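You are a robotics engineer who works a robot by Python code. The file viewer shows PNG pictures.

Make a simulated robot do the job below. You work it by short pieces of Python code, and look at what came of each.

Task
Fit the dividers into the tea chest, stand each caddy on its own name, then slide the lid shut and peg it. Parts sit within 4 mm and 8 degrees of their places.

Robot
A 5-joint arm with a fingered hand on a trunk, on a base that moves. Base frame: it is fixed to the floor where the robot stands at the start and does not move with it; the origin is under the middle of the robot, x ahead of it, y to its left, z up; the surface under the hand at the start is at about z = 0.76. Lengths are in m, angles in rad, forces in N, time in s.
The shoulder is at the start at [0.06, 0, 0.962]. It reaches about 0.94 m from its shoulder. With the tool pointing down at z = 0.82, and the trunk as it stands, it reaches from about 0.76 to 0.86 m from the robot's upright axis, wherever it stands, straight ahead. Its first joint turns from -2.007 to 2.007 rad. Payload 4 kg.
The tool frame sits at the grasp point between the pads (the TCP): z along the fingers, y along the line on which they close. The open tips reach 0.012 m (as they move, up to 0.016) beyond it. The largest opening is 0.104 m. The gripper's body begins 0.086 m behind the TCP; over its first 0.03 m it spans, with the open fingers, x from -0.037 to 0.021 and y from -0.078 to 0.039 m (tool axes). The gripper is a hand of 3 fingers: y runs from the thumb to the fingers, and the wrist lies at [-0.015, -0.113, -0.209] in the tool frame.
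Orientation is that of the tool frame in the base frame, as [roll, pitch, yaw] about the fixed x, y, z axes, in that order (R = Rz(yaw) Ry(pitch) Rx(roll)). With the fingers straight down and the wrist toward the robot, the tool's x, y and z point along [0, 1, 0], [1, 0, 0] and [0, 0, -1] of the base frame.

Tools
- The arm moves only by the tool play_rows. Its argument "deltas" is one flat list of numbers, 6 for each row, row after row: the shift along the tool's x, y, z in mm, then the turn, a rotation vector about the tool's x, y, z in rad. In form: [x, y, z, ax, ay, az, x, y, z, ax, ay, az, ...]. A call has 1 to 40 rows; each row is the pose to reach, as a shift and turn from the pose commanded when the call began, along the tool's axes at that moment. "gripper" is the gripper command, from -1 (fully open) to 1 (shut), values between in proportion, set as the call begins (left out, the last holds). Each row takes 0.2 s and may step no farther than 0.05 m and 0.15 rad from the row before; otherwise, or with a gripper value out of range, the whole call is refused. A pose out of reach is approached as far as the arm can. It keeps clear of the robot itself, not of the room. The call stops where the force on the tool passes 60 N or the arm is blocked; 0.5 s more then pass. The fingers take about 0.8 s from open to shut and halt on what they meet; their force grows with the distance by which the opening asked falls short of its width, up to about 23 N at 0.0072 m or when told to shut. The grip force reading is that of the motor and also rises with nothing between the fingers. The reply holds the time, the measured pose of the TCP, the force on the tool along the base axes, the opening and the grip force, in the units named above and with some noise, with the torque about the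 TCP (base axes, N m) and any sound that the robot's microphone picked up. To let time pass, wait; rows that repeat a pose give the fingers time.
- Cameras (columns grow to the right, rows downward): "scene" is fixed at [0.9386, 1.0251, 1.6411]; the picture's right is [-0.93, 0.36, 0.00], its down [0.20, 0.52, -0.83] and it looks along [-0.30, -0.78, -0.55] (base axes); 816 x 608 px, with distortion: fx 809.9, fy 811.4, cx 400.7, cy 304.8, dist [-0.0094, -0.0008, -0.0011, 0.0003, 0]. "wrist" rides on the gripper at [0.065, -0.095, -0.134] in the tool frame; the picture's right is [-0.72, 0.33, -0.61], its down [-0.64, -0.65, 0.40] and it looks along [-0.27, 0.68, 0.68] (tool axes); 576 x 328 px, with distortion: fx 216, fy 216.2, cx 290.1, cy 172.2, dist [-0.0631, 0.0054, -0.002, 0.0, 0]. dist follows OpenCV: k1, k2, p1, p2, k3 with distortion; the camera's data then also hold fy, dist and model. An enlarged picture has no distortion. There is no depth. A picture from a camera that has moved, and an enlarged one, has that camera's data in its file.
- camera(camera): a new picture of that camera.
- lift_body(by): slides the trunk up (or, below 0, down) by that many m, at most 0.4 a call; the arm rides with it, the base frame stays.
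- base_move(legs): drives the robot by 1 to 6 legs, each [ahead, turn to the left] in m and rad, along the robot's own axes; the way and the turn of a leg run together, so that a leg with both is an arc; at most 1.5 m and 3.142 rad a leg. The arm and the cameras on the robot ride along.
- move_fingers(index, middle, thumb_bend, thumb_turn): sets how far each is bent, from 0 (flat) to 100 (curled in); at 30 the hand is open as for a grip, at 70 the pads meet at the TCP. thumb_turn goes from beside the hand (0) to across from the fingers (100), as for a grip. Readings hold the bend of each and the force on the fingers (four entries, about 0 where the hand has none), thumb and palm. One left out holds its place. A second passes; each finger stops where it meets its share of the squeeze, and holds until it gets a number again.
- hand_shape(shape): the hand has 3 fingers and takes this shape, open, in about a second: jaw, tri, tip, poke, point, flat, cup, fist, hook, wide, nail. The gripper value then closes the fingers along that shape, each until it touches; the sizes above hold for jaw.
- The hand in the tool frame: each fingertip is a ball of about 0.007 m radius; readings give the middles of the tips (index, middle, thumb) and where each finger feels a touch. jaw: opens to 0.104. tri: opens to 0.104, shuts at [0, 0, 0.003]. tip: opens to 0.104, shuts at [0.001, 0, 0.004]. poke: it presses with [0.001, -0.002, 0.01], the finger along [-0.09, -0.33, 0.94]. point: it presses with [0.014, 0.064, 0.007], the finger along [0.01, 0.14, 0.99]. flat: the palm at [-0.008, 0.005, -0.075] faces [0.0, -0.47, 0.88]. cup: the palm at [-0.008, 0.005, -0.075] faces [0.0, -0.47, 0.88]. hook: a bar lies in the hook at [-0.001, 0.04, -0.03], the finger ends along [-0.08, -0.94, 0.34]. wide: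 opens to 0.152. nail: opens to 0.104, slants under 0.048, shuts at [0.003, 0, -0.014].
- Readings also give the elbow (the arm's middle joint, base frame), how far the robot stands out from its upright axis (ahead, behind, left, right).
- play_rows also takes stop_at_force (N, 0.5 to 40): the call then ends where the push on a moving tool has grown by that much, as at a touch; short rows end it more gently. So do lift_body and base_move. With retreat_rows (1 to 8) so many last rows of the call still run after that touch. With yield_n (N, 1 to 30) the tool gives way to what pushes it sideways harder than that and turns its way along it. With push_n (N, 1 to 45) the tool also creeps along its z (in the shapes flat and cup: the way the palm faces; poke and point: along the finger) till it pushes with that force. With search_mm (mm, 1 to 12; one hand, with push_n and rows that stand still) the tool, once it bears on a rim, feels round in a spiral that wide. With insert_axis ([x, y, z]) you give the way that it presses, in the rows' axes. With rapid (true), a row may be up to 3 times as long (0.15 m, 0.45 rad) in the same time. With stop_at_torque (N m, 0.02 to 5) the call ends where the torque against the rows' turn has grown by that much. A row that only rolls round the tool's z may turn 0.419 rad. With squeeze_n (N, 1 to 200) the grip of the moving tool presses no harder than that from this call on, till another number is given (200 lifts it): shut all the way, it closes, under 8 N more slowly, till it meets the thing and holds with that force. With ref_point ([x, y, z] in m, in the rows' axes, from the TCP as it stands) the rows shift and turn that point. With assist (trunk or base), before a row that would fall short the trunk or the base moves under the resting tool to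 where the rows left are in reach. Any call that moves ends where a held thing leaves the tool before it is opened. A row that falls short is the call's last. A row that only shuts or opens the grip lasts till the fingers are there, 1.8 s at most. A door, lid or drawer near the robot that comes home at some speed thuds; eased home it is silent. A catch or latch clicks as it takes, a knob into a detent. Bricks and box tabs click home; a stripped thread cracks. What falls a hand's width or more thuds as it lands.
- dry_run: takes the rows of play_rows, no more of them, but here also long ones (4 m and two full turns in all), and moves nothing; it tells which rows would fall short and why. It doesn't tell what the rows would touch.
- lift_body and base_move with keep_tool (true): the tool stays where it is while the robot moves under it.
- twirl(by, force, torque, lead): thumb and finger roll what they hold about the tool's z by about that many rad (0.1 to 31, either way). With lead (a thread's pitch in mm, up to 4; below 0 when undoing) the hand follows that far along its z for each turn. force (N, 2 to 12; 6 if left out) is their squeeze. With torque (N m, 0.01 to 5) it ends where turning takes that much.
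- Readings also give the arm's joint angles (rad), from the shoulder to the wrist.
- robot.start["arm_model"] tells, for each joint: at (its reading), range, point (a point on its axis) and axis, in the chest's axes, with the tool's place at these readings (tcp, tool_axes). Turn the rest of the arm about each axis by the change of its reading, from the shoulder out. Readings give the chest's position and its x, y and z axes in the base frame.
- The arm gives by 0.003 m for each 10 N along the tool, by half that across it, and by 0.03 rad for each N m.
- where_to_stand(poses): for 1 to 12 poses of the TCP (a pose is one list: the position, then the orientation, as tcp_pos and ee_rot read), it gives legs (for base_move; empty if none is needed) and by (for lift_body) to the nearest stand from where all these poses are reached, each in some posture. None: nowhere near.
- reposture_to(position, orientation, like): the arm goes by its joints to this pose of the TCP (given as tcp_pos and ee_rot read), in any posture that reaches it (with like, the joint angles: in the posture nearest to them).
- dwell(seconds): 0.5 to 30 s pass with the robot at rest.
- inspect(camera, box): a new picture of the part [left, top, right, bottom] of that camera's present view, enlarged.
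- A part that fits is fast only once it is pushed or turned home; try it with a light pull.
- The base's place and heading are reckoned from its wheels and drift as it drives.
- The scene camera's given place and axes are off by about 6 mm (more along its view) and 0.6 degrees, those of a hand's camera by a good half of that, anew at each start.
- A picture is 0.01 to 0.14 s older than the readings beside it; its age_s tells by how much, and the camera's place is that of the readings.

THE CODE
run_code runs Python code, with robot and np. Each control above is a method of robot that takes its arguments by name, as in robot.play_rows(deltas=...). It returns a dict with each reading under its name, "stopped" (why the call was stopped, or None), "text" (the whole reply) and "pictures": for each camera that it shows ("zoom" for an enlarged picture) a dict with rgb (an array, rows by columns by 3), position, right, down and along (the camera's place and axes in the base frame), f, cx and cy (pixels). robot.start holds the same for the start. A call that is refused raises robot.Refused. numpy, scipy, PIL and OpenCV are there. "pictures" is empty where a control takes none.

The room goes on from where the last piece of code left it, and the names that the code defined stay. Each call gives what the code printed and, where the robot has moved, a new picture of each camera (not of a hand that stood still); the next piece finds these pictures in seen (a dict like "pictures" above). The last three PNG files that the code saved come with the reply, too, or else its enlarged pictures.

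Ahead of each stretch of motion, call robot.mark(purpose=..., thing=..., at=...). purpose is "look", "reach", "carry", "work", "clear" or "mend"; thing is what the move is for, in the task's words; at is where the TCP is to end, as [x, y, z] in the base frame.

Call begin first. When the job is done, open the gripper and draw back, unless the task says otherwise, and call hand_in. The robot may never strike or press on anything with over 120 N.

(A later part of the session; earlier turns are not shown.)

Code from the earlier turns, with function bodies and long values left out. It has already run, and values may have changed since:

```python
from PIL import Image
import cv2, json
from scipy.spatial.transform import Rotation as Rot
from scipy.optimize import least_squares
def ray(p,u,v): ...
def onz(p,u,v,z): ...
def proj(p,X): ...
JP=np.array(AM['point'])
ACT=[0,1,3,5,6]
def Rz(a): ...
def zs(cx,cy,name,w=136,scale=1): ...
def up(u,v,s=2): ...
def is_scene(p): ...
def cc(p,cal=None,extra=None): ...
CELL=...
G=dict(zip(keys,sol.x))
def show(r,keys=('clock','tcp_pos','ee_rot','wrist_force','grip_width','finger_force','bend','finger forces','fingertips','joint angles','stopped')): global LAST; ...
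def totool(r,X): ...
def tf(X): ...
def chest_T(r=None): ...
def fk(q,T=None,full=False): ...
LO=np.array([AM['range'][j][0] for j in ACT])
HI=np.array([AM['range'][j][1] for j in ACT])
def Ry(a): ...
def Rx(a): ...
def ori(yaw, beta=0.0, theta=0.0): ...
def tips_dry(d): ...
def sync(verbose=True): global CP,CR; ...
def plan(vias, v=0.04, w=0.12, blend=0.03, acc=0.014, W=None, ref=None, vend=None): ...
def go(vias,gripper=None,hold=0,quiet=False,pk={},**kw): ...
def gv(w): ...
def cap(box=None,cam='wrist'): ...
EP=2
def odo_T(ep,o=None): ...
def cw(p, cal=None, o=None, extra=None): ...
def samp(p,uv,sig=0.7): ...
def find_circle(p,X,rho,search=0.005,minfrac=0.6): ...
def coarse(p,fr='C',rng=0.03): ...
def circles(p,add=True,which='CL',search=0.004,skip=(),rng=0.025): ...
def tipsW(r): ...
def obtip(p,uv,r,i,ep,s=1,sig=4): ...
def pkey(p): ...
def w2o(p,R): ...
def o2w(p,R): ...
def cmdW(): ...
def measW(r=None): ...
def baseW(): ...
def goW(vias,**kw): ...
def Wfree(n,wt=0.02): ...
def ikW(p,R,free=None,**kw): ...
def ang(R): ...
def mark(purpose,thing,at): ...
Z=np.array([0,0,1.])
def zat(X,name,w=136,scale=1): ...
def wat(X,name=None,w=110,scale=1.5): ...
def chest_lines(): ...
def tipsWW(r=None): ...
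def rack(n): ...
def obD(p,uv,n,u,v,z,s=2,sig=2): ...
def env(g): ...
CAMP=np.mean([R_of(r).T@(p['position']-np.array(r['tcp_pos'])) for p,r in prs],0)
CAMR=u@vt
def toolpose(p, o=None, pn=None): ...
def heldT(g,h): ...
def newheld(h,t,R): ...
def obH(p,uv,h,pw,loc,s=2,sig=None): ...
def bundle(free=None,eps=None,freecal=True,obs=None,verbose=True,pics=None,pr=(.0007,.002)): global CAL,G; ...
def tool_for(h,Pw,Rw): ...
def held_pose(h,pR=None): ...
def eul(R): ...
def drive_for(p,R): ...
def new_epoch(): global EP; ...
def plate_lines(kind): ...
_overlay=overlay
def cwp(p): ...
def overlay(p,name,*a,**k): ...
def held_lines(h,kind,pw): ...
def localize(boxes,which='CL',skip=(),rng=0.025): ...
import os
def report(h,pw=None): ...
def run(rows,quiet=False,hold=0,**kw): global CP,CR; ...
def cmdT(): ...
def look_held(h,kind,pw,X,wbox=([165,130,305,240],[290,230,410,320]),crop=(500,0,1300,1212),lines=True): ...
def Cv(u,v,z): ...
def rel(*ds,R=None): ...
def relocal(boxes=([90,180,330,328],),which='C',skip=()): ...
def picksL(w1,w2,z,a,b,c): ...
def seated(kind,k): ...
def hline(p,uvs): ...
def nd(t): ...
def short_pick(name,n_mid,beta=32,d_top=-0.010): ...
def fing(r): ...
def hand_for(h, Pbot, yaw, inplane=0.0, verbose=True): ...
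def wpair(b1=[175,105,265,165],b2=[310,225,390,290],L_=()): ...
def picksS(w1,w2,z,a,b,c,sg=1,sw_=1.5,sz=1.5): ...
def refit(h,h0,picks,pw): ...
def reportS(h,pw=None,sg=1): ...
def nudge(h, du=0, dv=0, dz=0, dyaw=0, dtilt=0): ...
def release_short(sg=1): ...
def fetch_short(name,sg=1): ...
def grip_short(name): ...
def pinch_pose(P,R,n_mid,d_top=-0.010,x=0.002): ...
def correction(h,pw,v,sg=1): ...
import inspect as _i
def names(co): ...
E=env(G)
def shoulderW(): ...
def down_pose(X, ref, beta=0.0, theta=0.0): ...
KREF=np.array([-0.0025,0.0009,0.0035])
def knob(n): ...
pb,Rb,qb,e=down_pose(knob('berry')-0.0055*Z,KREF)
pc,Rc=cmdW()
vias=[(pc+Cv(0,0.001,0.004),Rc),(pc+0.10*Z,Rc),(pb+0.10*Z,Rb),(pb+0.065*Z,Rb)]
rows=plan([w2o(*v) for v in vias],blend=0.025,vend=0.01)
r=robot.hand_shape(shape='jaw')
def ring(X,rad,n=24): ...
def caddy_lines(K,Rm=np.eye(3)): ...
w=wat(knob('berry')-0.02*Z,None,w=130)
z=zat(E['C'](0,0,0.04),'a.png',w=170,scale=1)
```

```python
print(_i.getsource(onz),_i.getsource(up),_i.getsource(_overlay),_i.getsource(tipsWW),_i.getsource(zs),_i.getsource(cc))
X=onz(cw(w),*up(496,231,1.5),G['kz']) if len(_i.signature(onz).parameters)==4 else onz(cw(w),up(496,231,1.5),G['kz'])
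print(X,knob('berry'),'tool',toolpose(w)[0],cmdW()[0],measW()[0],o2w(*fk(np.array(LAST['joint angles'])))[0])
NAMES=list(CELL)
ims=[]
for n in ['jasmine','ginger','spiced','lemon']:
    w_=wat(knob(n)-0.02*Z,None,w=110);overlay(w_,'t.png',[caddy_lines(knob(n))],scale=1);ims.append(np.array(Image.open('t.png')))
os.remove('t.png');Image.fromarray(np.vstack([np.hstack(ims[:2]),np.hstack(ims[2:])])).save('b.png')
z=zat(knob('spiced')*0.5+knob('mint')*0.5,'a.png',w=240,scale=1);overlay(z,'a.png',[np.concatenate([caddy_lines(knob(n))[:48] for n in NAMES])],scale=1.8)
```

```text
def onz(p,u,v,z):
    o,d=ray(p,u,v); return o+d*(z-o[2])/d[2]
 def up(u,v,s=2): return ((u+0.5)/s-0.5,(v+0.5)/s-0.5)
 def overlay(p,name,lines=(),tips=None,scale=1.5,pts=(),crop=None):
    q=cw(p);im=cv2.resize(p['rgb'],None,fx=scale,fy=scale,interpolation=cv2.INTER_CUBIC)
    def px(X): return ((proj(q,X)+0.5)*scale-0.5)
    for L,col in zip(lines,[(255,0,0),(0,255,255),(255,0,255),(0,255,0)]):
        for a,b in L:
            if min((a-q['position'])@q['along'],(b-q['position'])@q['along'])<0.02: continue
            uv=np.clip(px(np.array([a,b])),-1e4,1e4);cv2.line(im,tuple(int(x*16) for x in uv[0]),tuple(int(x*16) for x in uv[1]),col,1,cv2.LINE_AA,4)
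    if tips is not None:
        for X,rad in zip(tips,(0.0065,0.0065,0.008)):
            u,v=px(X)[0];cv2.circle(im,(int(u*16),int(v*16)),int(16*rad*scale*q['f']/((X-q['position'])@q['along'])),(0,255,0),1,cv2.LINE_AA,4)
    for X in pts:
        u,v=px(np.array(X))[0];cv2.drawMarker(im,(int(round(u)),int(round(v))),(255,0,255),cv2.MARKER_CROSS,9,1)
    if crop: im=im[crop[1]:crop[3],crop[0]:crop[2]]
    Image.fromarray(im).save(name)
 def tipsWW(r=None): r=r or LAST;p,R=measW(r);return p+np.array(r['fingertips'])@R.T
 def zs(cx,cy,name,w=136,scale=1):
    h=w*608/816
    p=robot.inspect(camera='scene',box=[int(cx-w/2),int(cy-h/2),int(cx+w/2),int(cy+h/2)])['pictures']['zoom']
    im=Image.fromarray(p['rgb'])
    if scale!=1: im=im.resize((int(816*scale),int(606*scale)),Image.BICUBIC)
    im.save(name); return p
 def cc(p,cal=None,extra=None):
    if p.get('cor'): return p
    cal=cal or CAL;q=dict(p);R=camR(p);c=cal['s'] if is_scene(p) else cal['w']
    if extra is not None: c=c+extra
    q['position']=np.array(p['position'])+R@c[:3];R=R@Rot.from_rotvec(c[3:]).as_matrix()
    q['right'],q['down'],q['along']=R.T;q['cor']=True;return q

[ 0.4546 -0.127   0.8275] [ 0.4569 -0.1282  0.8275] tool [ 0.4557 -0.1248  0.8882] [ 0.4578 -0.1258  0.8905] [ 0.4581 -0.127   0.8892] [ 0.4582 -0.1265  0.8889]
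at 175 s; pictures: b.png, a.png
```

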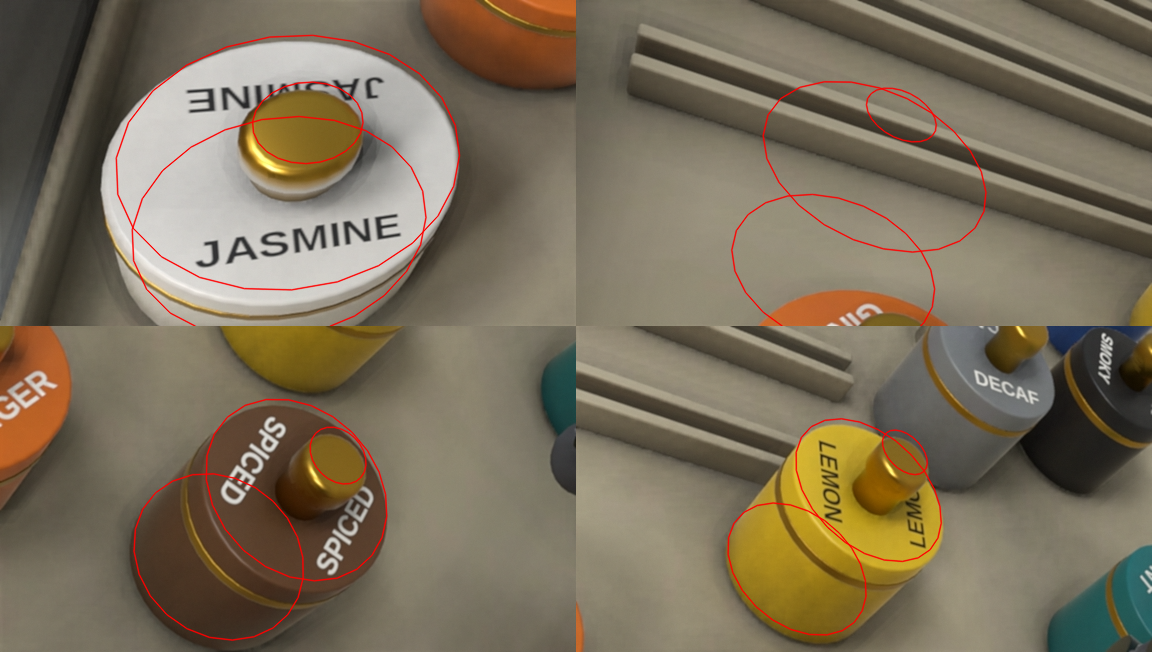

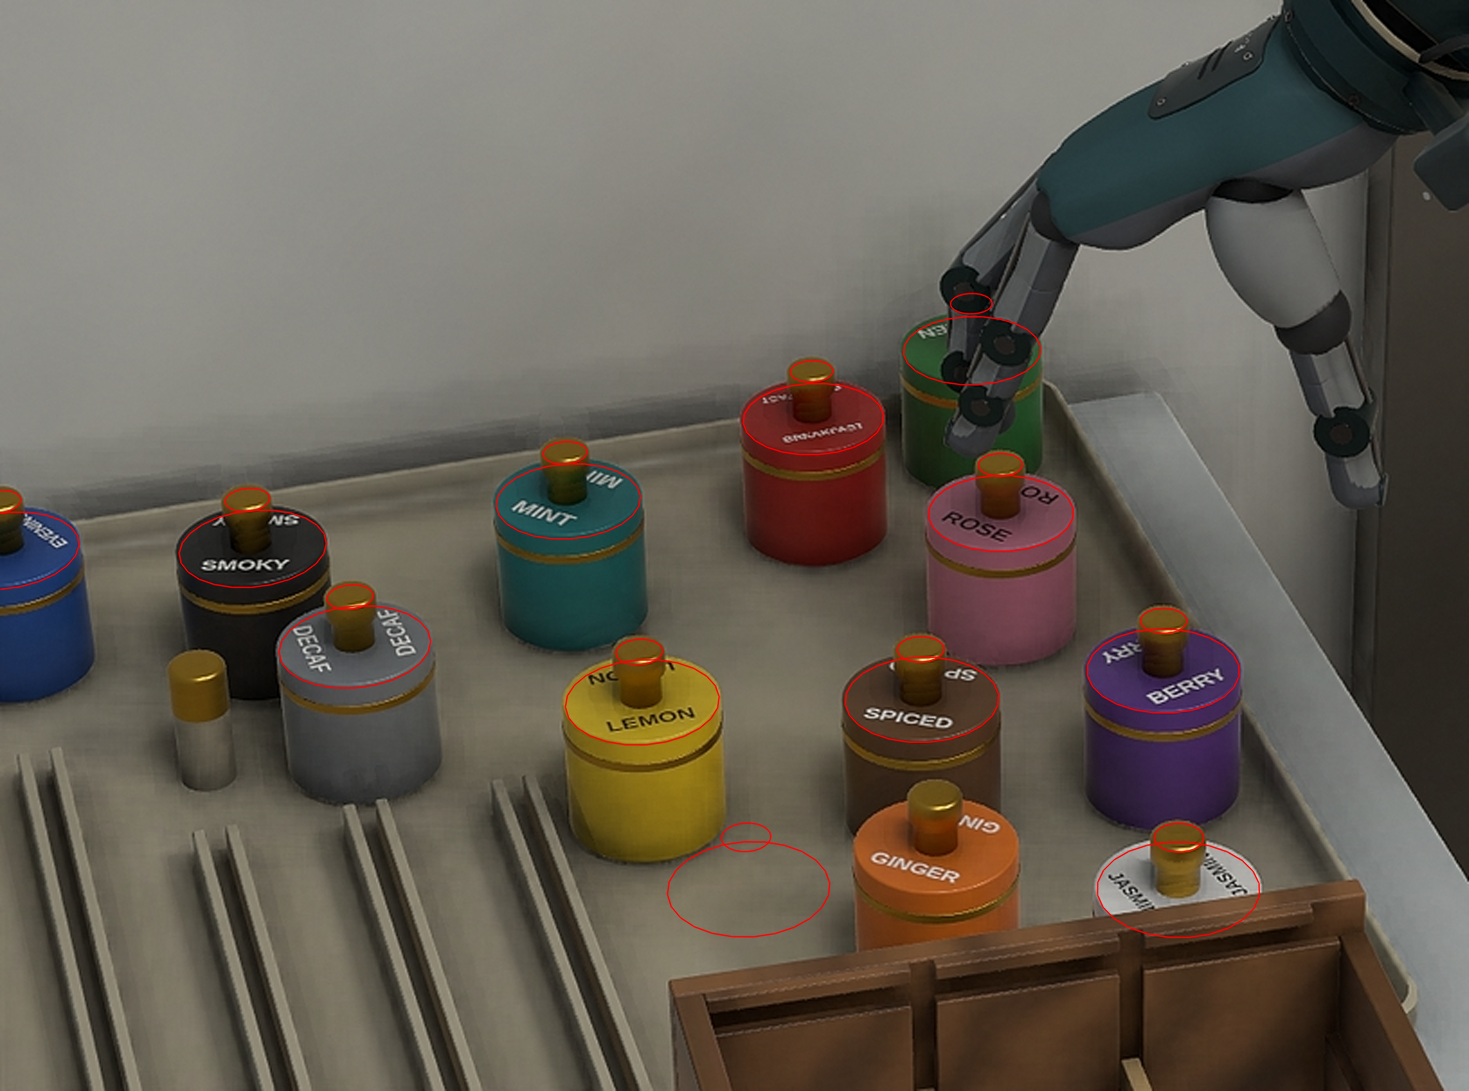

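```python
def cap2(box=None):
    p=cap(box);p['position']=CP+CR@CAMP;p['right'],p['down'],p['along']=(CR@CAMR).T;return p
def wat2(X,w=110):
    q=cw(cap2());u,v=proj(q,X)[0];h=w*328/576;u=np.clip(u,w/2,576-w/2);v=np.clip(v,h/2,328-h/2)
    return cap2([u-w/2,v-h/2,u+w/2,v+h/2])
def grid(ps,Ls,name,scale=1,cols=2):
    ims=[]
    for p_,L in zip(ps,Ls):
        overlay(p_,'t.png',L,scale=scale);ims.append(cv2.resize(np.array(Image.open('t.png')),(int(576*scale),int(326*scale))) if not is_scene(p_) else np.array(Image.open('t.png')))
    os.remove('t.png')
    hh=max(i.shape[0] for i in ims);ww=max(i.shape[1] for i in ims)
    ims=[np.pad(i,((0,hh-i.shape[0]),(0,ww-i.shape[1]),(0,0))) for i in ims]
    while len(ims)%cols: ims.append(0*ims[0])
    Image.fromarray(np.vstack([np.hstack(ims[i:i+cols]) for i in range(0,len(ims),cols)])).save(name)
X=onz(cw(z),*up(935,795,1.8),G['kz']);print(X,knob('ginger'))
GINGER0=knob('ginger');G['gingerx'],G['gingery']=X[:2]
ns=['jasmine','ginger','spiced','lemon','berry','decaf']
ws=[wat2(knob(n)-0.02*Z) for n in ns];grid(ws,[[caddy_lines(knob(n))] for n in ns],'b.png')
z2=zat(knob('ginger')-0.01*Z,'a.png',w=136,scale=1);overlay(z2,'a.png',[np.concatenate([caddy_lines(knob(n))[:48] for n in NAMES])],scale=1.5)
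```

```text
[ 0.553  -0.0677  0.8275] [ 0.61   -0.0684  0.8275]
at 175 s; pictures: b.png, a.png
```

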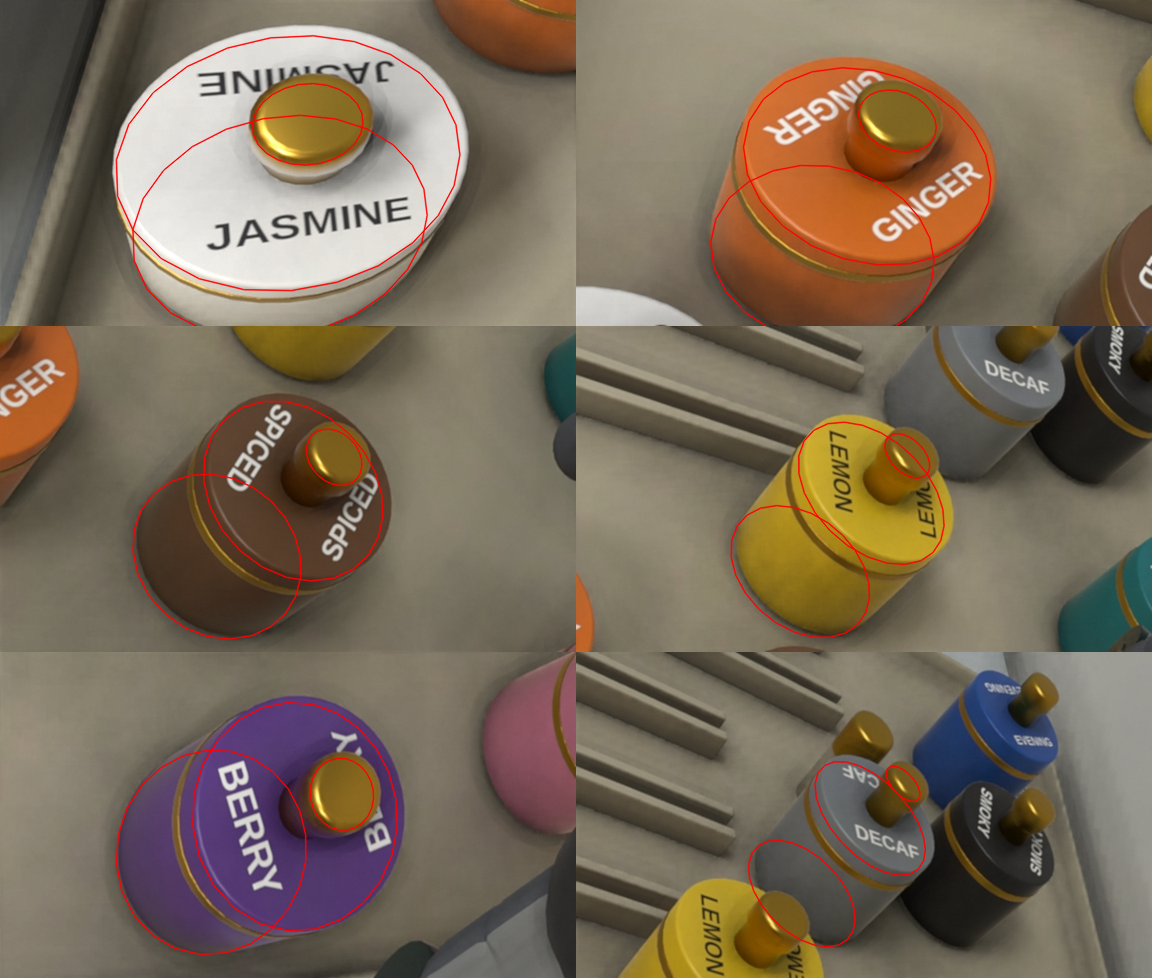

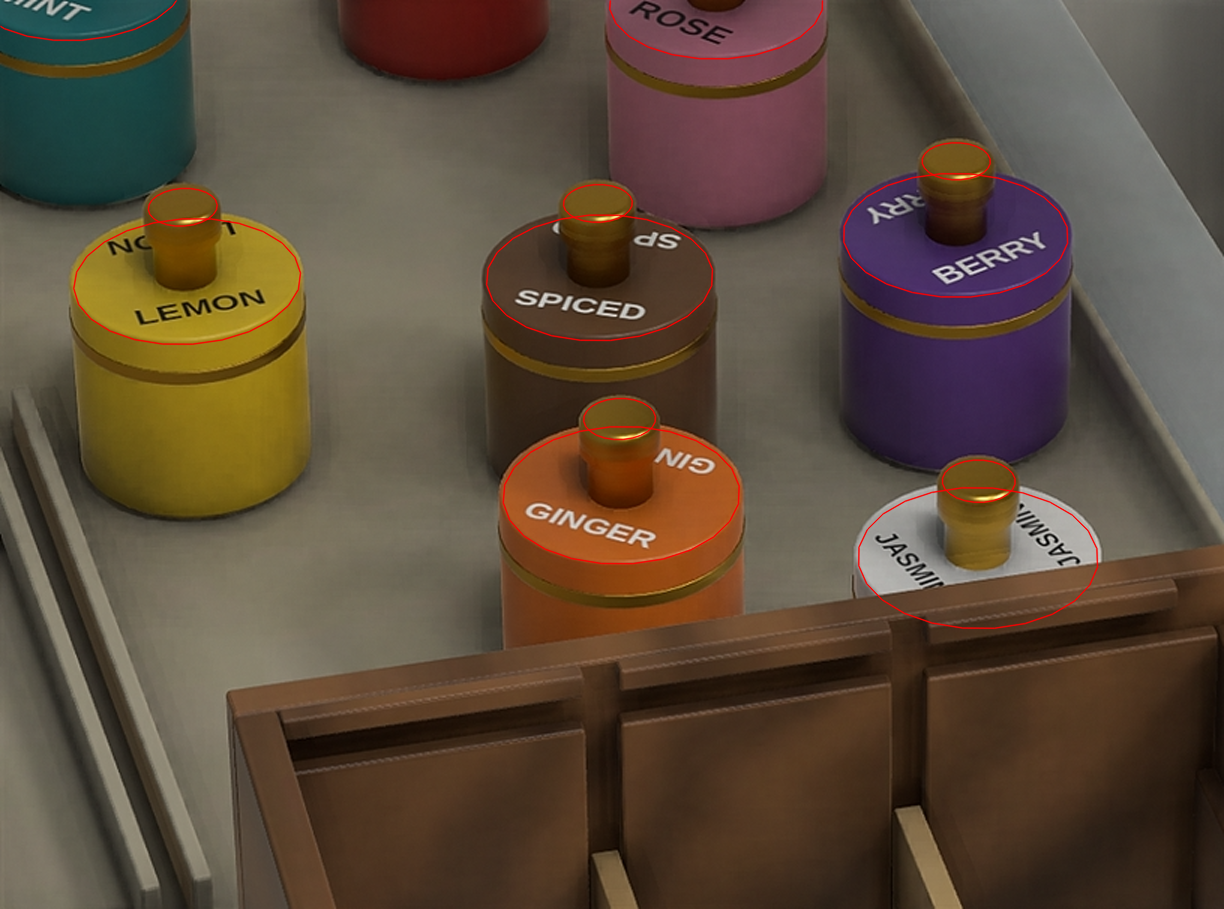

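```python
G['gingery']+=0.0003;G['gingerx']+=0.0003
pb,Rb,qb,e=down_pose(knob('berry')-0.0042*Z,KREF)
mark('reach','berry caddy',pb)
r=goW([(pb,Rb)],gripper=gv(0.034),squeeze_n=10,pk=dict(v=0.02,acc=0.008,vend=0.004));fing2=lambda r:print('bend',r['bend'],'forces',r['finger forces'],'tips',np.round(np.array(r['fingertips'])*1000,1).tolist(),'wrist',r['wrist_force'],'touch',[np.round(np.array(t)*1000,1).tolist() if t is not None and not isinstance(t,str) else None for t in r.get('touch',[])]);fing2(r)
w=wat2(knob('berry')-0.01*Z,130);overlay(w,'b.png',[caddy_lines(knob('berry'))],scale=1.5)
z=zat(knob('berry')+0.03*Z,'a.png',w=136,scale=1);overlay(z,'a.png',[caddy_lines(knob('berry'))[:48]],tips=tipsWW(),scale=1.5)
```

```text
clock: 176.5; wrist_force: [0.2, 0.7, -1.3]; grip_width: 0.0369; finger_force: 3.7; stopped: None
   at [ 0.4567 -0.1269  0.8257] [-39.8987   0.2058  -0.1146]
bend [57.0, 56.0, 57.0, 100.0] forces [0.0, 0.1, 0.1, 0.0, 0.0, 0.0] tips [[6.1, 24.4, 2.9], [-10.9, 26.2, 4.0], [0.3, -23.8, 3.1]] wrist [0.2, 0.7, -1.3] touch []
at 176 s; pictures: scene, wrist, b.png, a.png
```

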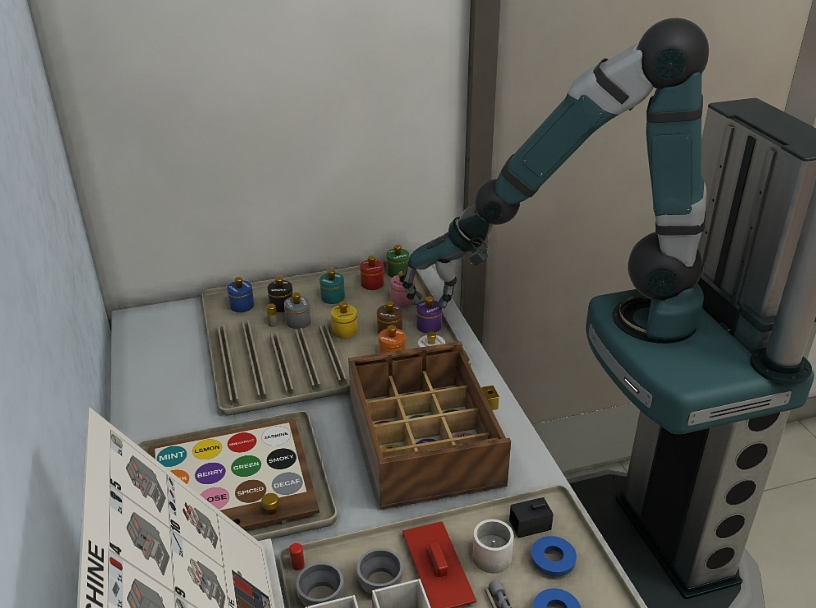

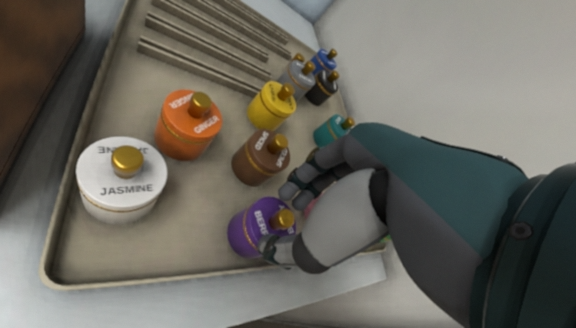

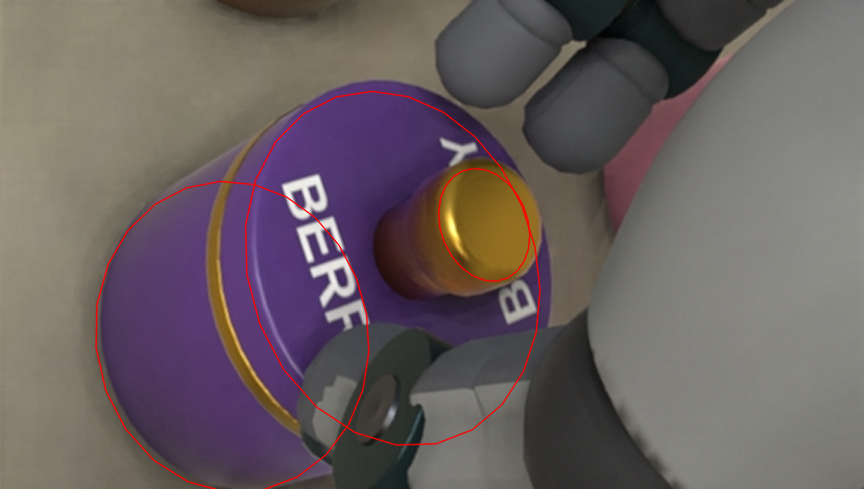

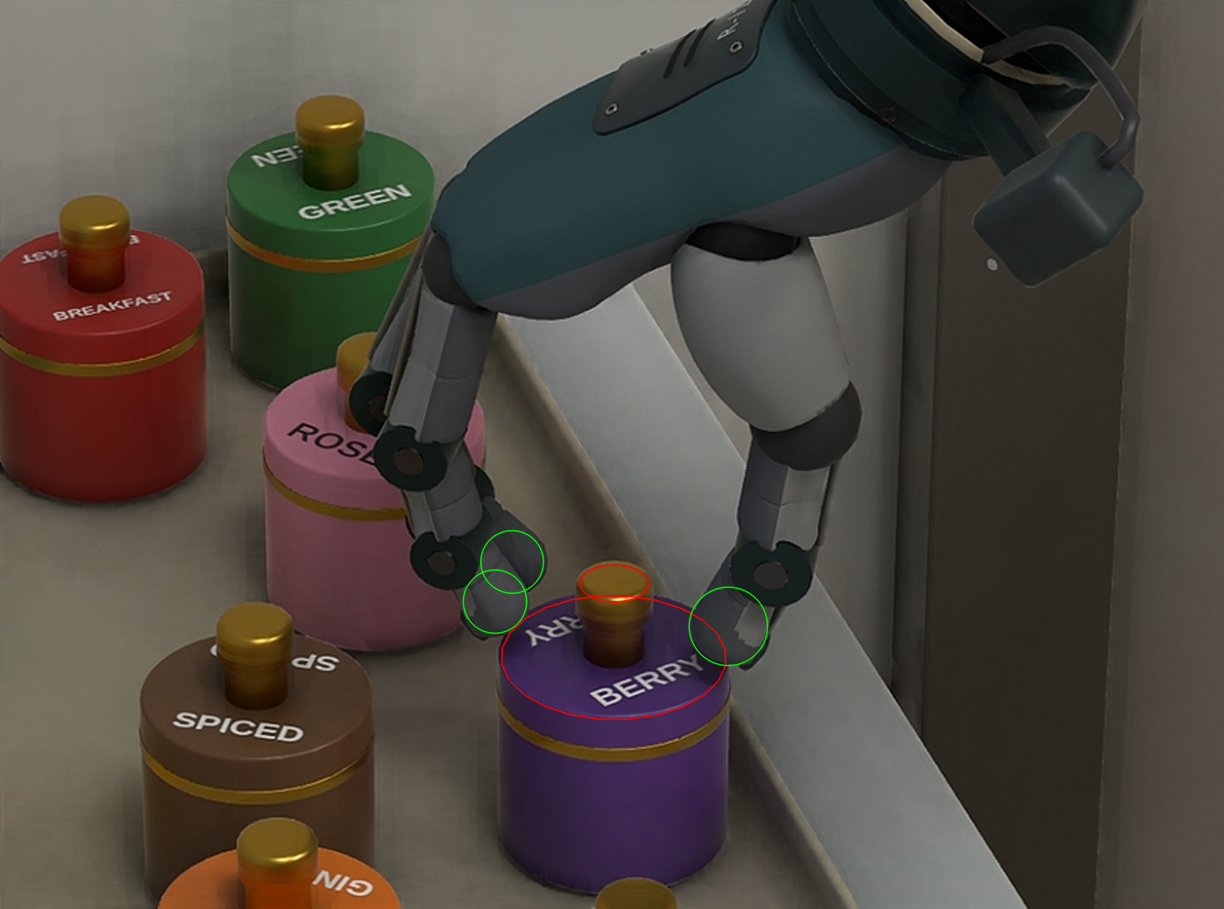

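```python
r=run([(CP,CR)],gripper=1,squeeze_n=10);fing2(r)
w=wat2(knob('berry')-0.01*Z,130);overlay(w,'b.png',[caddy_lines(knob('berry'))],scale=1.5)
z=zat(knob('berry')+0.03*Z,'a.png',w=136,scale=1);overlay(z,'a.png',[caddy_lines(knob('berry'))[:48]],tips=tipsWW(),scale=1.5)
ZB=z;PB=cmdW()
```

```text
clock: 178.4; wrist_force: [-0.4, -0.4, 0.2]; grip_width: 0.0084; finger_force: 9.9; stopped: None
   at [ 0.4563 -0.1266  0.8252] [-39.8987   0.2058  -0.1146]
    ['mean force: [0.05, -0.13, 0.22]']
bend [70.0, 67.0, 66.0, 100.0] forces [5.4, 4.5, 0.1, 0.1, 8.4, 0.0] tips [[5.5, 9.3, 4.2], [-10.9, 9.8, 3.6], [0.8, -13.1, 2.6]] wrist [-0.4, -0.4, 0.2] touch [[2.3, 5.0, 4.2], [-7.9, 5.7, 5.3], [-1.3, -7.9, 2.5]]
at 178 s; pictures: scene, wrist, b.png, a.png
```

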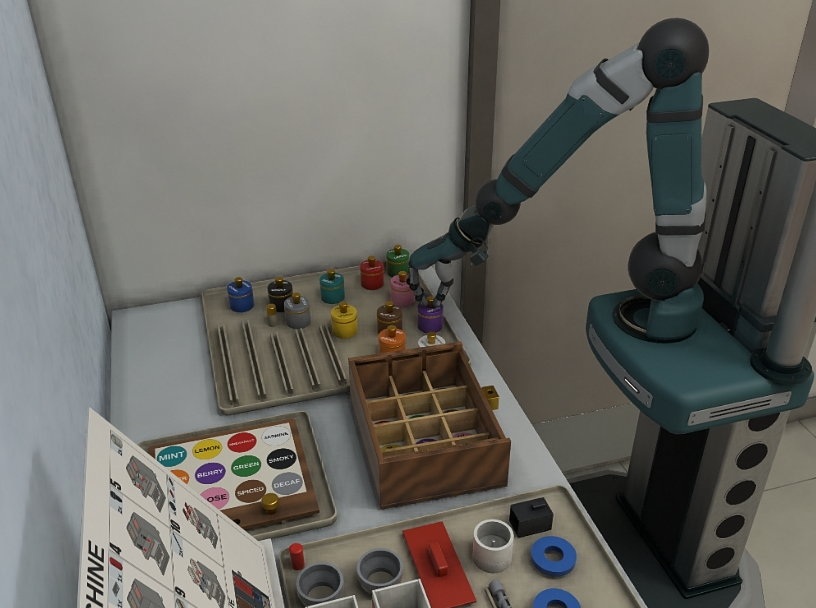

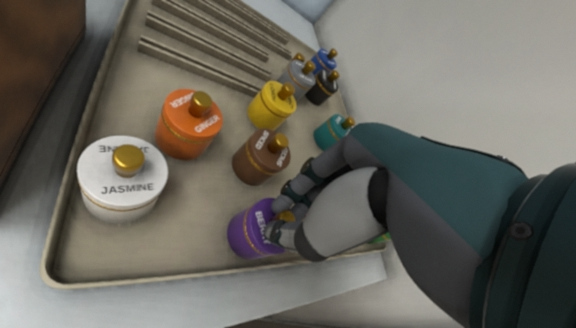

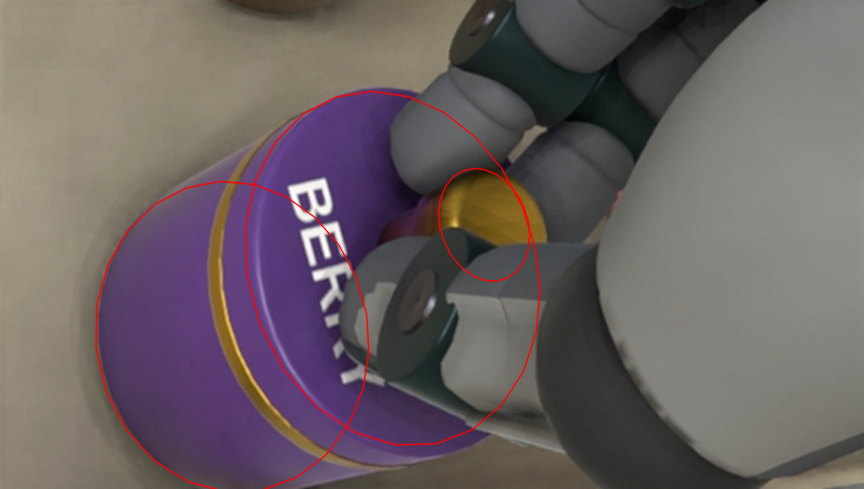

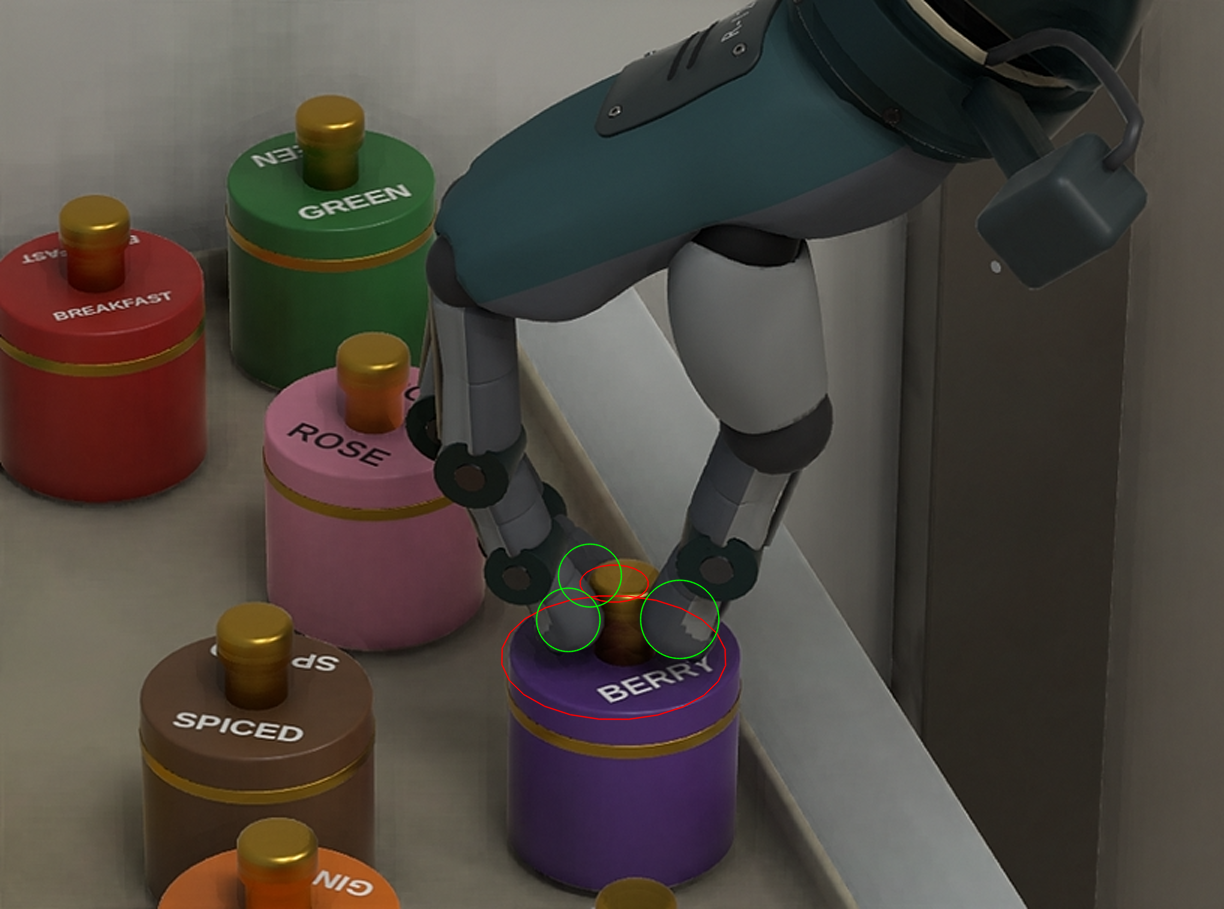

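```python
pc,Rc=PB
def on_tool_x(p_,uv,xt,s=1.5):
    o,d=ray(cw(p_),*up(*uv,s));o=Rc.T@(o-pc);d=Rc.T@d;return np.round((o+d*(xt-o[0])/d[0])*1000,1)
for nm,uv,xt in [('iDIP',(516,577),0.0125),('iPIP',(470,478),0.0125),('iMCP',(458,268),0.006),('tIP',(716,568),0.009),('tMCP',(778,425),0.0),('mPIP',(438,425),-0.005)]:
    print(nm,on_tool_x(ZB,uv,xt))
print('mm per px',((knob('berry')-cw(ZB)['position'])@cw(ZB)['along'])/ZB['f']/1.5*1000)
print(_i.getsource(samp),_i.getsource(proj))
CRAD,CTOP,CBOT=0.0240,-0.018,-0.062
def sil(q,K,Rm,n=60):
    # points on the caddy's outline in its own axes, with the outward way in the picture
    a=np.linspace(0,2*np.pi,n,endpoint=False);d=np.stack([np.cos(a),np.sin(a),0*a],1);c=Rm.T@(q['position']-K)
    face=d@c>CRAD;pts=[]
    pts+=[x_*(CRAD-0.0003)+[0,0,CBOT+0.0004] for x_ in d[face]]+[x_*(CRAD-0.0003)+[0,0,CTOP-0.0004] for x_ in d[~face]]
    a0=np.arctan2(c[1],c[0]);da=np.arccos(min(CRAD/np.hypot(*c[:2]),1))
    out=[(x_,np.r_[x_[:2]/CRAD,0]) for x_ in pts]
    for s in (-1,1):
        e=np.array([np.cos(a0+s*da),np.sin(a0+s*da),0])
        out+=[(e*CRAD+[0,0,zz],e) for zz in np.linspace(CBOT+0.003,CTOP-0.003,12)]
    P=np.array([o[0] for o in out]);N=np.array([o[1] for o in out]);uv=proj(q,P@Rm.T+K)
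    T=np.array([np.cross(Z,nn) if i<len(pts) else Z for i,nn in enumerate(N)]);t=proj(q,(P+T*1e-4)@Rm.T+K)-uv;nn=np.stack([t[:,1],-t[:,0]],1);nn/=np.linalg.norm(nn,axis=1)[:,None]
    mid=proj(q,np.array([0,0,(CTOP+CBOT)/2])@Rm.T+K)[0];nn*=np.sign(((uv-mid)*nn).sum(1))[:,None]
    return P,uv,nn
def fit_caddy(ps,K0,Rm0=np.eye(3),sig=(0.003,0.003,0.001,0.03,0.03),searches=(0.003,0.002,0.0012,0.0008),hide=None):
    x_=np.zeros(5);pose=lambda a:(K0+a[:3],Rot.from_rotvec([a[3],a[4],0]).as_matrix()@Rm0);qs=[cwp(p_) for p_ in ps]
    for sr in searches:
        K,Rm=pose(x_);data=[]
        for p_,q in zip(ps,qs):
            P,uv,nn=sil(q,K,Rm);k=q['f']/((K-0.04*Z-q['position'])@q['along']);ss=np.linspace(-sr,sr,41)*k
            I=samp(p_,uv[:,None]+nn[:,None]*ss[None,:,None]);ok=~np.isnan(I).any((1,2))
            if hide is not None: ok&=~hide(q,P@Rm.T+K)
            g=np.nan_to_num(np.linalg.norm(np.gradient(np.sqrt(np.clip(I,0,None)+4),axis=1),axis=2));kk=g.argmax(1);gm=g.max(1)
            wt=np.clip(g/(gm[:,None]+1e-9)-0.6,0,None)*(np.abs(np.arange(41)[None]-kk[:,None])<8);s_=(wt*ss).sum(1)/(wt.sum(1)+1e-9)
            ok&=(kk>0)&(kk<40)&(gm>0.25*np.median(gm[ok]) if ok.any() else False)
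            data.append((q,P[ok],(uv+nn*s_[:,None])[ok],nn[ok],k))
        def f(a):
            K,Rm=pose(a);return np.concatenate([((proj(q,P@Rm.T+K)-t)*nn).sum(1)/k/0.0003 for q,P,t,nn,k in data if len(P)]+[a/np.array(sig)])
        s=least_squares(f,x_,loss='cauchy',x_scale=np.array(sig));x_=s.x
    K,Rm=pose(x_);return K,Rm,(int((np.abs(s.fun[:-5])<1.2).sum()),len(s.fun)-5)
def sil_lines(p_,K,Rm=np.eye(3)):
    L=np.concatenate([ring([0,0,0],0.007),ring([0,0,CTOP-0.0004],CRAD-0.0003),ring([0,0,CBOT+0.0004],CRAD-0.0003)]);return L@Rm.T+K
w=wat2(knob('berry')-0.025*Z,130)
for ps in ([w],[ZB],[w,ZB]):
    K,Rm,n_=fit_caddy(ps,knob('berry'));print(K,np.degrees(Rm[:2,2]),n_,'in hand',np.round(Rc.T@(K-pc)*1000,1))
overlay(w,'b.png',[sil_lines(w,K,Rm)],scale=1.5);overlay(ZB,'a.png',[sil_lines(w,K,Rm)],scale=1.5,crop=(350,400,900,909))
```

```text
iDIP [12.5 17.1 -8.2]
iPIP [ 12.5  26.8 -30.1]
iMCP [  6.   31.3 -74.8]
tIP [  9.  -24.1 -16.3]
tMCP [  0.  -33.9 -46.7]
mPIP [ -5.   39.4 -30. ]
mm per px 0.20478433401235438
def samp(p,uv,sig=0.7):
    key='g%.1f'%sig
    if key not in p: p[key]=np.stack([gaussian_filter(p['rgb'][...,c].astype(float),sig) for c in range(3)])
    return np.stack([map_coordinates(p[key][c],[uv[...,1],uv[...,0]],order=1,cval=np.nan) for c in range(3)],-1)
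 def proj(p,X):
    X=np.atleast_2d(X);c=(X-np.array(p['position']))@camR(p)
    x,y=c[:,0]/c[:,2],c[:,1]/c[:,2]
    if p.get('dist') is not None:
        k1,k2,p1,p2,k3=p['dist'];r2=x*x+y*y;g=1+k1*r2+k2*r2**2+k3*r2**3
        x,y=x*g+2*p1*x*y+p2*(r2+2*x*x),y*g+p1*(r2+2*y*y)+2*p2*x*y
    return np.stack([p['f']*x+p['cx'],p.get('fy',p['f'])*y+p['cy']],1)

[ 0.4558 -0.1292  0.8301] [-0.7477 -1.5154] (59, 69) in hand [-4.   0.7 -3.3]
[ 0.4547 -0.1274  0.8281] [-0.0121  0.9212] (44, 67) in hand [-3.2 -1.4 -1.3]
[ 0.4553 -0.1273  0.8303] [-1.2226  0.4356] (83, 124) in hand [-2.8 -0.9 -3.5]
at 178 s; pictures: b.png, a.png
```

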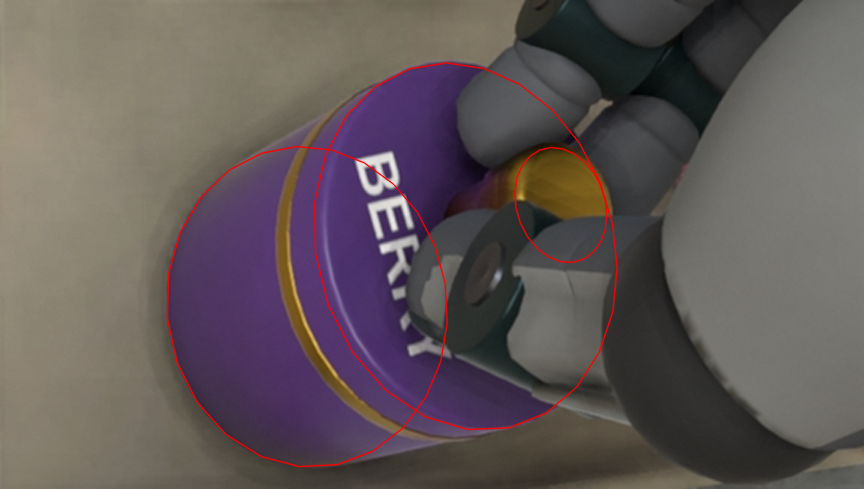

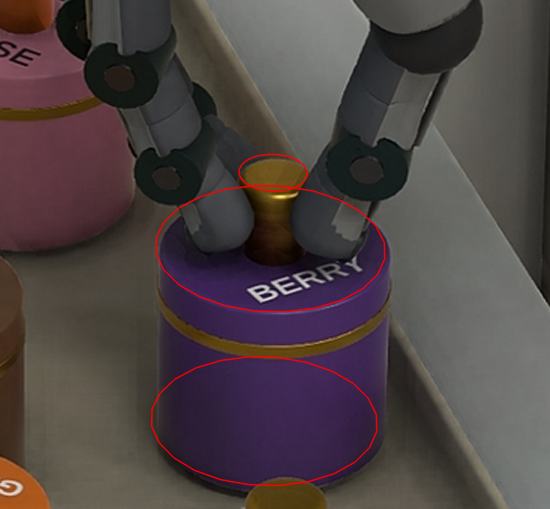

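```python
zl=zat(knob('lemon')-0.03*Z,'a.png',w=136,scale=1)
best=[]
for CRAD in (0.0235,0.024,0.0245):
    for CBOT in (-0.061,-0.062,-0.063,-0.064):
        tot=0;Ks=[]
        for n in ('lemon','mint'):
            K,Rm,n_=fit_caddy([zl],knob(n),sig=(0.003,0.003,0.0001,0.0005,0.0005));tot+=n_[0];Ks.append(np.round((K-knob(n))*1000,1))
        print(CRAD,CBOT,tot,Ks)
CRAD,CBOT=0.024,-0.062
overlay(zl,'a.png',[np.concatenate([sil_lines(zl,knob(n)) for n in ('lemon','mint')])],scale=3,crop=(950,200,1700,1300))
```

```text
0.0235 -0.061 76 [array([1.2, 1.9, 0. ]), array([0.8, 1.9, 0. ])]
0.0235 -0.062 72 [array([0.8, 0.7, 0. ]), array([0.4, 0.3, 0. ])]
0.0235 -0.063 92 [array([ 0.1, -2.1,  0. ]), array([-0.9, -3.3,  0. ])]
0.0235 -0.064 96 [array([-0.5, -3.1,  0. ]), array([-0.9, -3.4,  0. ])]
0.024 -0.061 83 [array([0.4, 0. , 0. ]), array([ 0.7,  1.3, -0. ])]
0.024 -0.062 92 [array([-0.1, -1.5,  0. ]), array([ 0.3, -0.3,  0. ])]
0.024 -0.063 115 [array([-0.4, -2.6, -0. ]), array([-0.5, -2.9,  0. ])]
0.024 -0.064 117 [array([-0.4, -2.6, -0. ]), array([-0.5, -3. , -0. ])]
0.0245 -0.061 85 [array([-0.1, -0.8,  0. ]), array([ 0.9,  0.2, -0. ])]
0.0245 -0.062 84 [array([-0.2, -2. , -0. ]), array([ 0.4, -1.4,  0. ])]
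0.0245 -0.063 91 [array([ 0.2, -2.2, -0. ]), array([-0. , -2.5,  0. ])]
0.0245 -0.064 85 [array([-0.7, -2.2, -0. ]), array([-0.2, -3.6, -0. ])]
at 178 s; pictures: a.png
```

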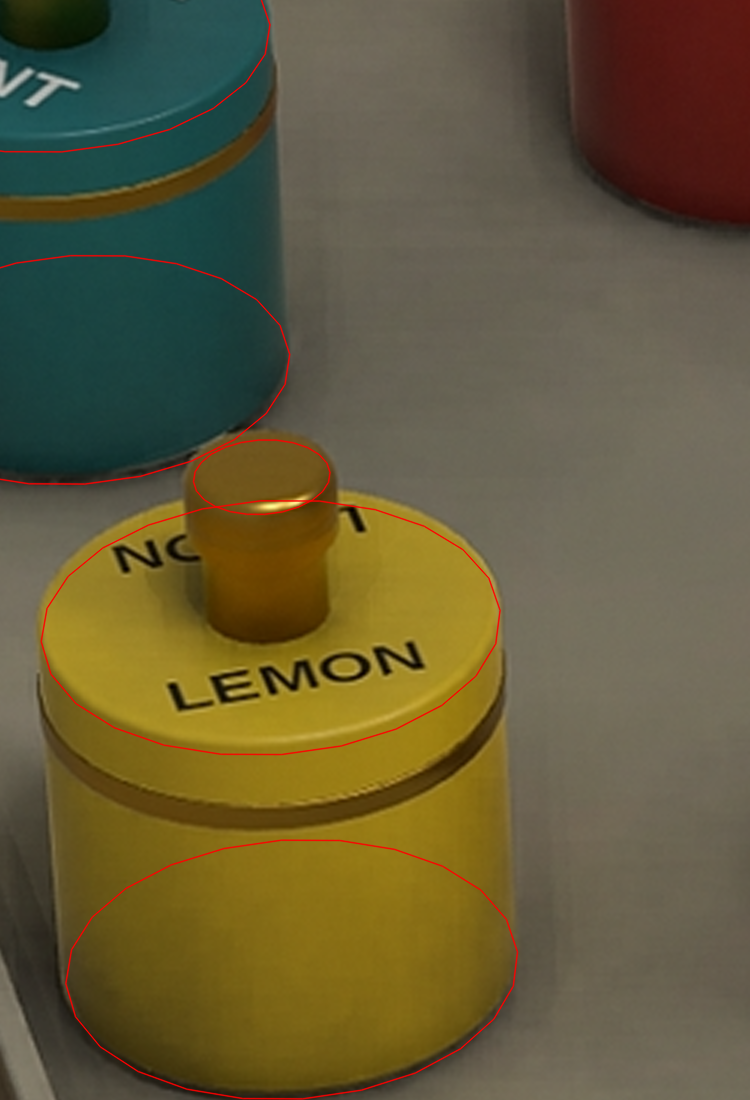

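```python
G['kz']=0.8283;CRAD,CTOP,CBOT=0.024,-0.0175,-0.063
KT=np.array([-0.0028,-0.0009,-0.0028])   # knob top in the tool frame, as held
def cellX(n,z=0.): a,b=CELL[n];return env(G)['C'](a*G['p'],b*G['p'],z)
def carry_rows(n,kt,beta=0.,theta=0.,zh=0.044,off=(0,0),top=0.100):
    pc,Rc=cmdW();K=pc+Rc@kt
    Kt=cellX(n,zh-CBOT)+Cv(off[0],off[1],0);zt=G['zf']+top-CBOT
    pts=[np.r_[K[:2],zt],np.r_[Kt[:2],zt],Kt];vias=[down_pose(X,kt,beta,theta)[:2] for X in pts]
    Ro,t=odo_T(EP)
    return plan([w2o(*v) for v in vias],W=Wfree(Z,0.002),ref=kt,blend=0.028,vend=0.006),down_pose(cellX(n,-CBOT),kt,beta,theta)[0]
def clear_report(rows,kt):
    for p_,R_,q_ in rows:
        p_,R_=o2w(p_,R_);B=Rz(-G['yaw'])@(p_+R_@kt+CBOT*Z-env(G)['C'](0,0,0))*1000;print(np.round(B),np.round(ang(R_),1),np.round(q_[ACT],2))
rows,pend=carry_rows('berry',KT);clear_report(rows,KT)
```

```text
[ -88. -298.    8.] [-39.8   0.    0. ] [ 0.61 -0.02  2.48  0.04 -0.  ]
[ -88. -298.   34.] [-39.8   0.    0. ] [ 0.61 -0.09  2.46  0.13 -0.  ]
[ -88. -298.   71.] [-39.8   0.    0. ] [ 0.61 -0.17  2.4   0.26 -0.  ]
[ -85. -286.   97.] [-38.1   0.    0. ] [ 0.58 -0.22  2.37  0.35 -0.  ]
[ -76. -252.  100.] [-33.   0.   0.] [ 0.49 -0.25  2.38  0.36 -0.  ]
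[ -66. -215.  100.] [-27.3   0.    0. ] [ 0.39 -0.26  2.39  0.36 -0.  ]
[ -56. -178.  100.] [-21.6   0.    0. ] [ 0.29 -0.26  2.39  0.36 -0.  ]
[ -46. -141.  100.] [-15.8   0.    0. ] [ 0.19 -0.25  2.38  0.36 -0.  ]
[ -36. -104.  100.] [-10.3   0.    0. ] [ 0.09 -0.22  2.36  0.36 -0.  ]
[-26. -67. 100.] [-5.  0.  0.] [-0.   -0.19  2.33  0.35 -0.  ]
[-16. -30. 100.] [-0.  0.  0.] [-0.09 -0.14  2.29  0.35 -0.  ]
[ -7.   2. 100.] [4. 0. 0.] [-0.16 -0.1   2.24  0.35 -0.  ]
[-2. 22. 93.] [6.4 0.  0. ] [-0.2  -0.06  2.22  0.33 -0.  ]
[-0. 28. 77.] [7.1 0.  0. ] [-0.21 -0.02  2.24  0.28 -0.  ]
[-0. 28. 61.] [ 7.1  0.  -0. ] [-0.21  0.01  2.26  0.23 -0.  ]
[-0. 28. 50.] [ 7.1  0.  -0. ] [-0.21  0.03  2.27  0.2  -0.  ]
[-0. 28. 44.] [ 7.1  0.  -0. ] [-0.21  0.04  2.28  0.18 -0.  ]
at 178 s; pictures: none, as the robot has not moved
```

```python
mark('carry','berry caddy',pend)
r=run(rows);fing2(r)
def check_held(n,kt,boxes=([150,110,370,300],),show_=True,Rm0=np.eye(3)):
    pc,Rc=cmdW();K0=pc+Rc@kt
    w=wat2(K0-0.03*Z,170);z=zat(K0-0.01*Z,'a.png',w=120,scale=1)
    K,Rm,n_=fit_caddy([w,z],K0,Rm0)
    B=Rz(-G['yaw'])@(K+Rm@[0,0,CBOT]-cellX(n))*1000
    print('bottom over the cell (u,v,z)',np.round(B,1),'tilt of the top (u,v)',np.round(np.degrees((Rz(-G['yaw'])@Rm)[:2,2]),1),'inliers',n_,'knob in hand',np.round(Rc.T@(K-pc)*1000,1))
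    a,b=CELL[n];p_=G['p'];hs=p_/2-G['td']/2;c4=[env(G)['C'](a*p_+i*hs,b*p_+j*hs,G['dh']) for i,j in((1,1),(1,-1),(-1,-1),(-1,1))];cl=np.array([(c4[i],c4[(i+1)%4]) for i in range(4)])
    if show_:
        overlay(w,'b.png',[sil_lines(w,K,Rm),cl],scale=1.3);overlay(z,'a.png',[sil_lines(w,K,Rm),cl],scale=1.1)
    return K,Rm,B,w,z
K,Rm,B,w,z=check_held('berry',KT)
```

```text
clock: 182.2; wrist_force: [-0.3, -0.7, -0.9]; grip_width: 0.0078; finger_force: 9.6; stopped: None
   at [0.5904 0.1882 0.8752] [ 7.313   0.034  -0.0573]
bend [69.0, 67.0, 66.0, 100.0] forces [4.7, 4.9, 0.0, 0.0, 8.0, 0.1] tips [[6.7, 7.8, 4.0], [-10.9, 9.8, 3.6], [-0.6, -11.8, 2.9]] wrist [-0.3, -0.7, -0.9] touch [[2.6, 5.5, 3.5], [-8.3, 5.6, 4.6], [-1.1, -6.5, 3.1]]
bottom over the cell (u,v,z) [ 0.5 -0.  43.6] tilt of the top (u,v) [ 1.4 -0.1] inliers (115, 134) knob in hand [-3.4  1.  -2.3]
at 182 s; pictures: scene, wrist, b.png, a.png
```

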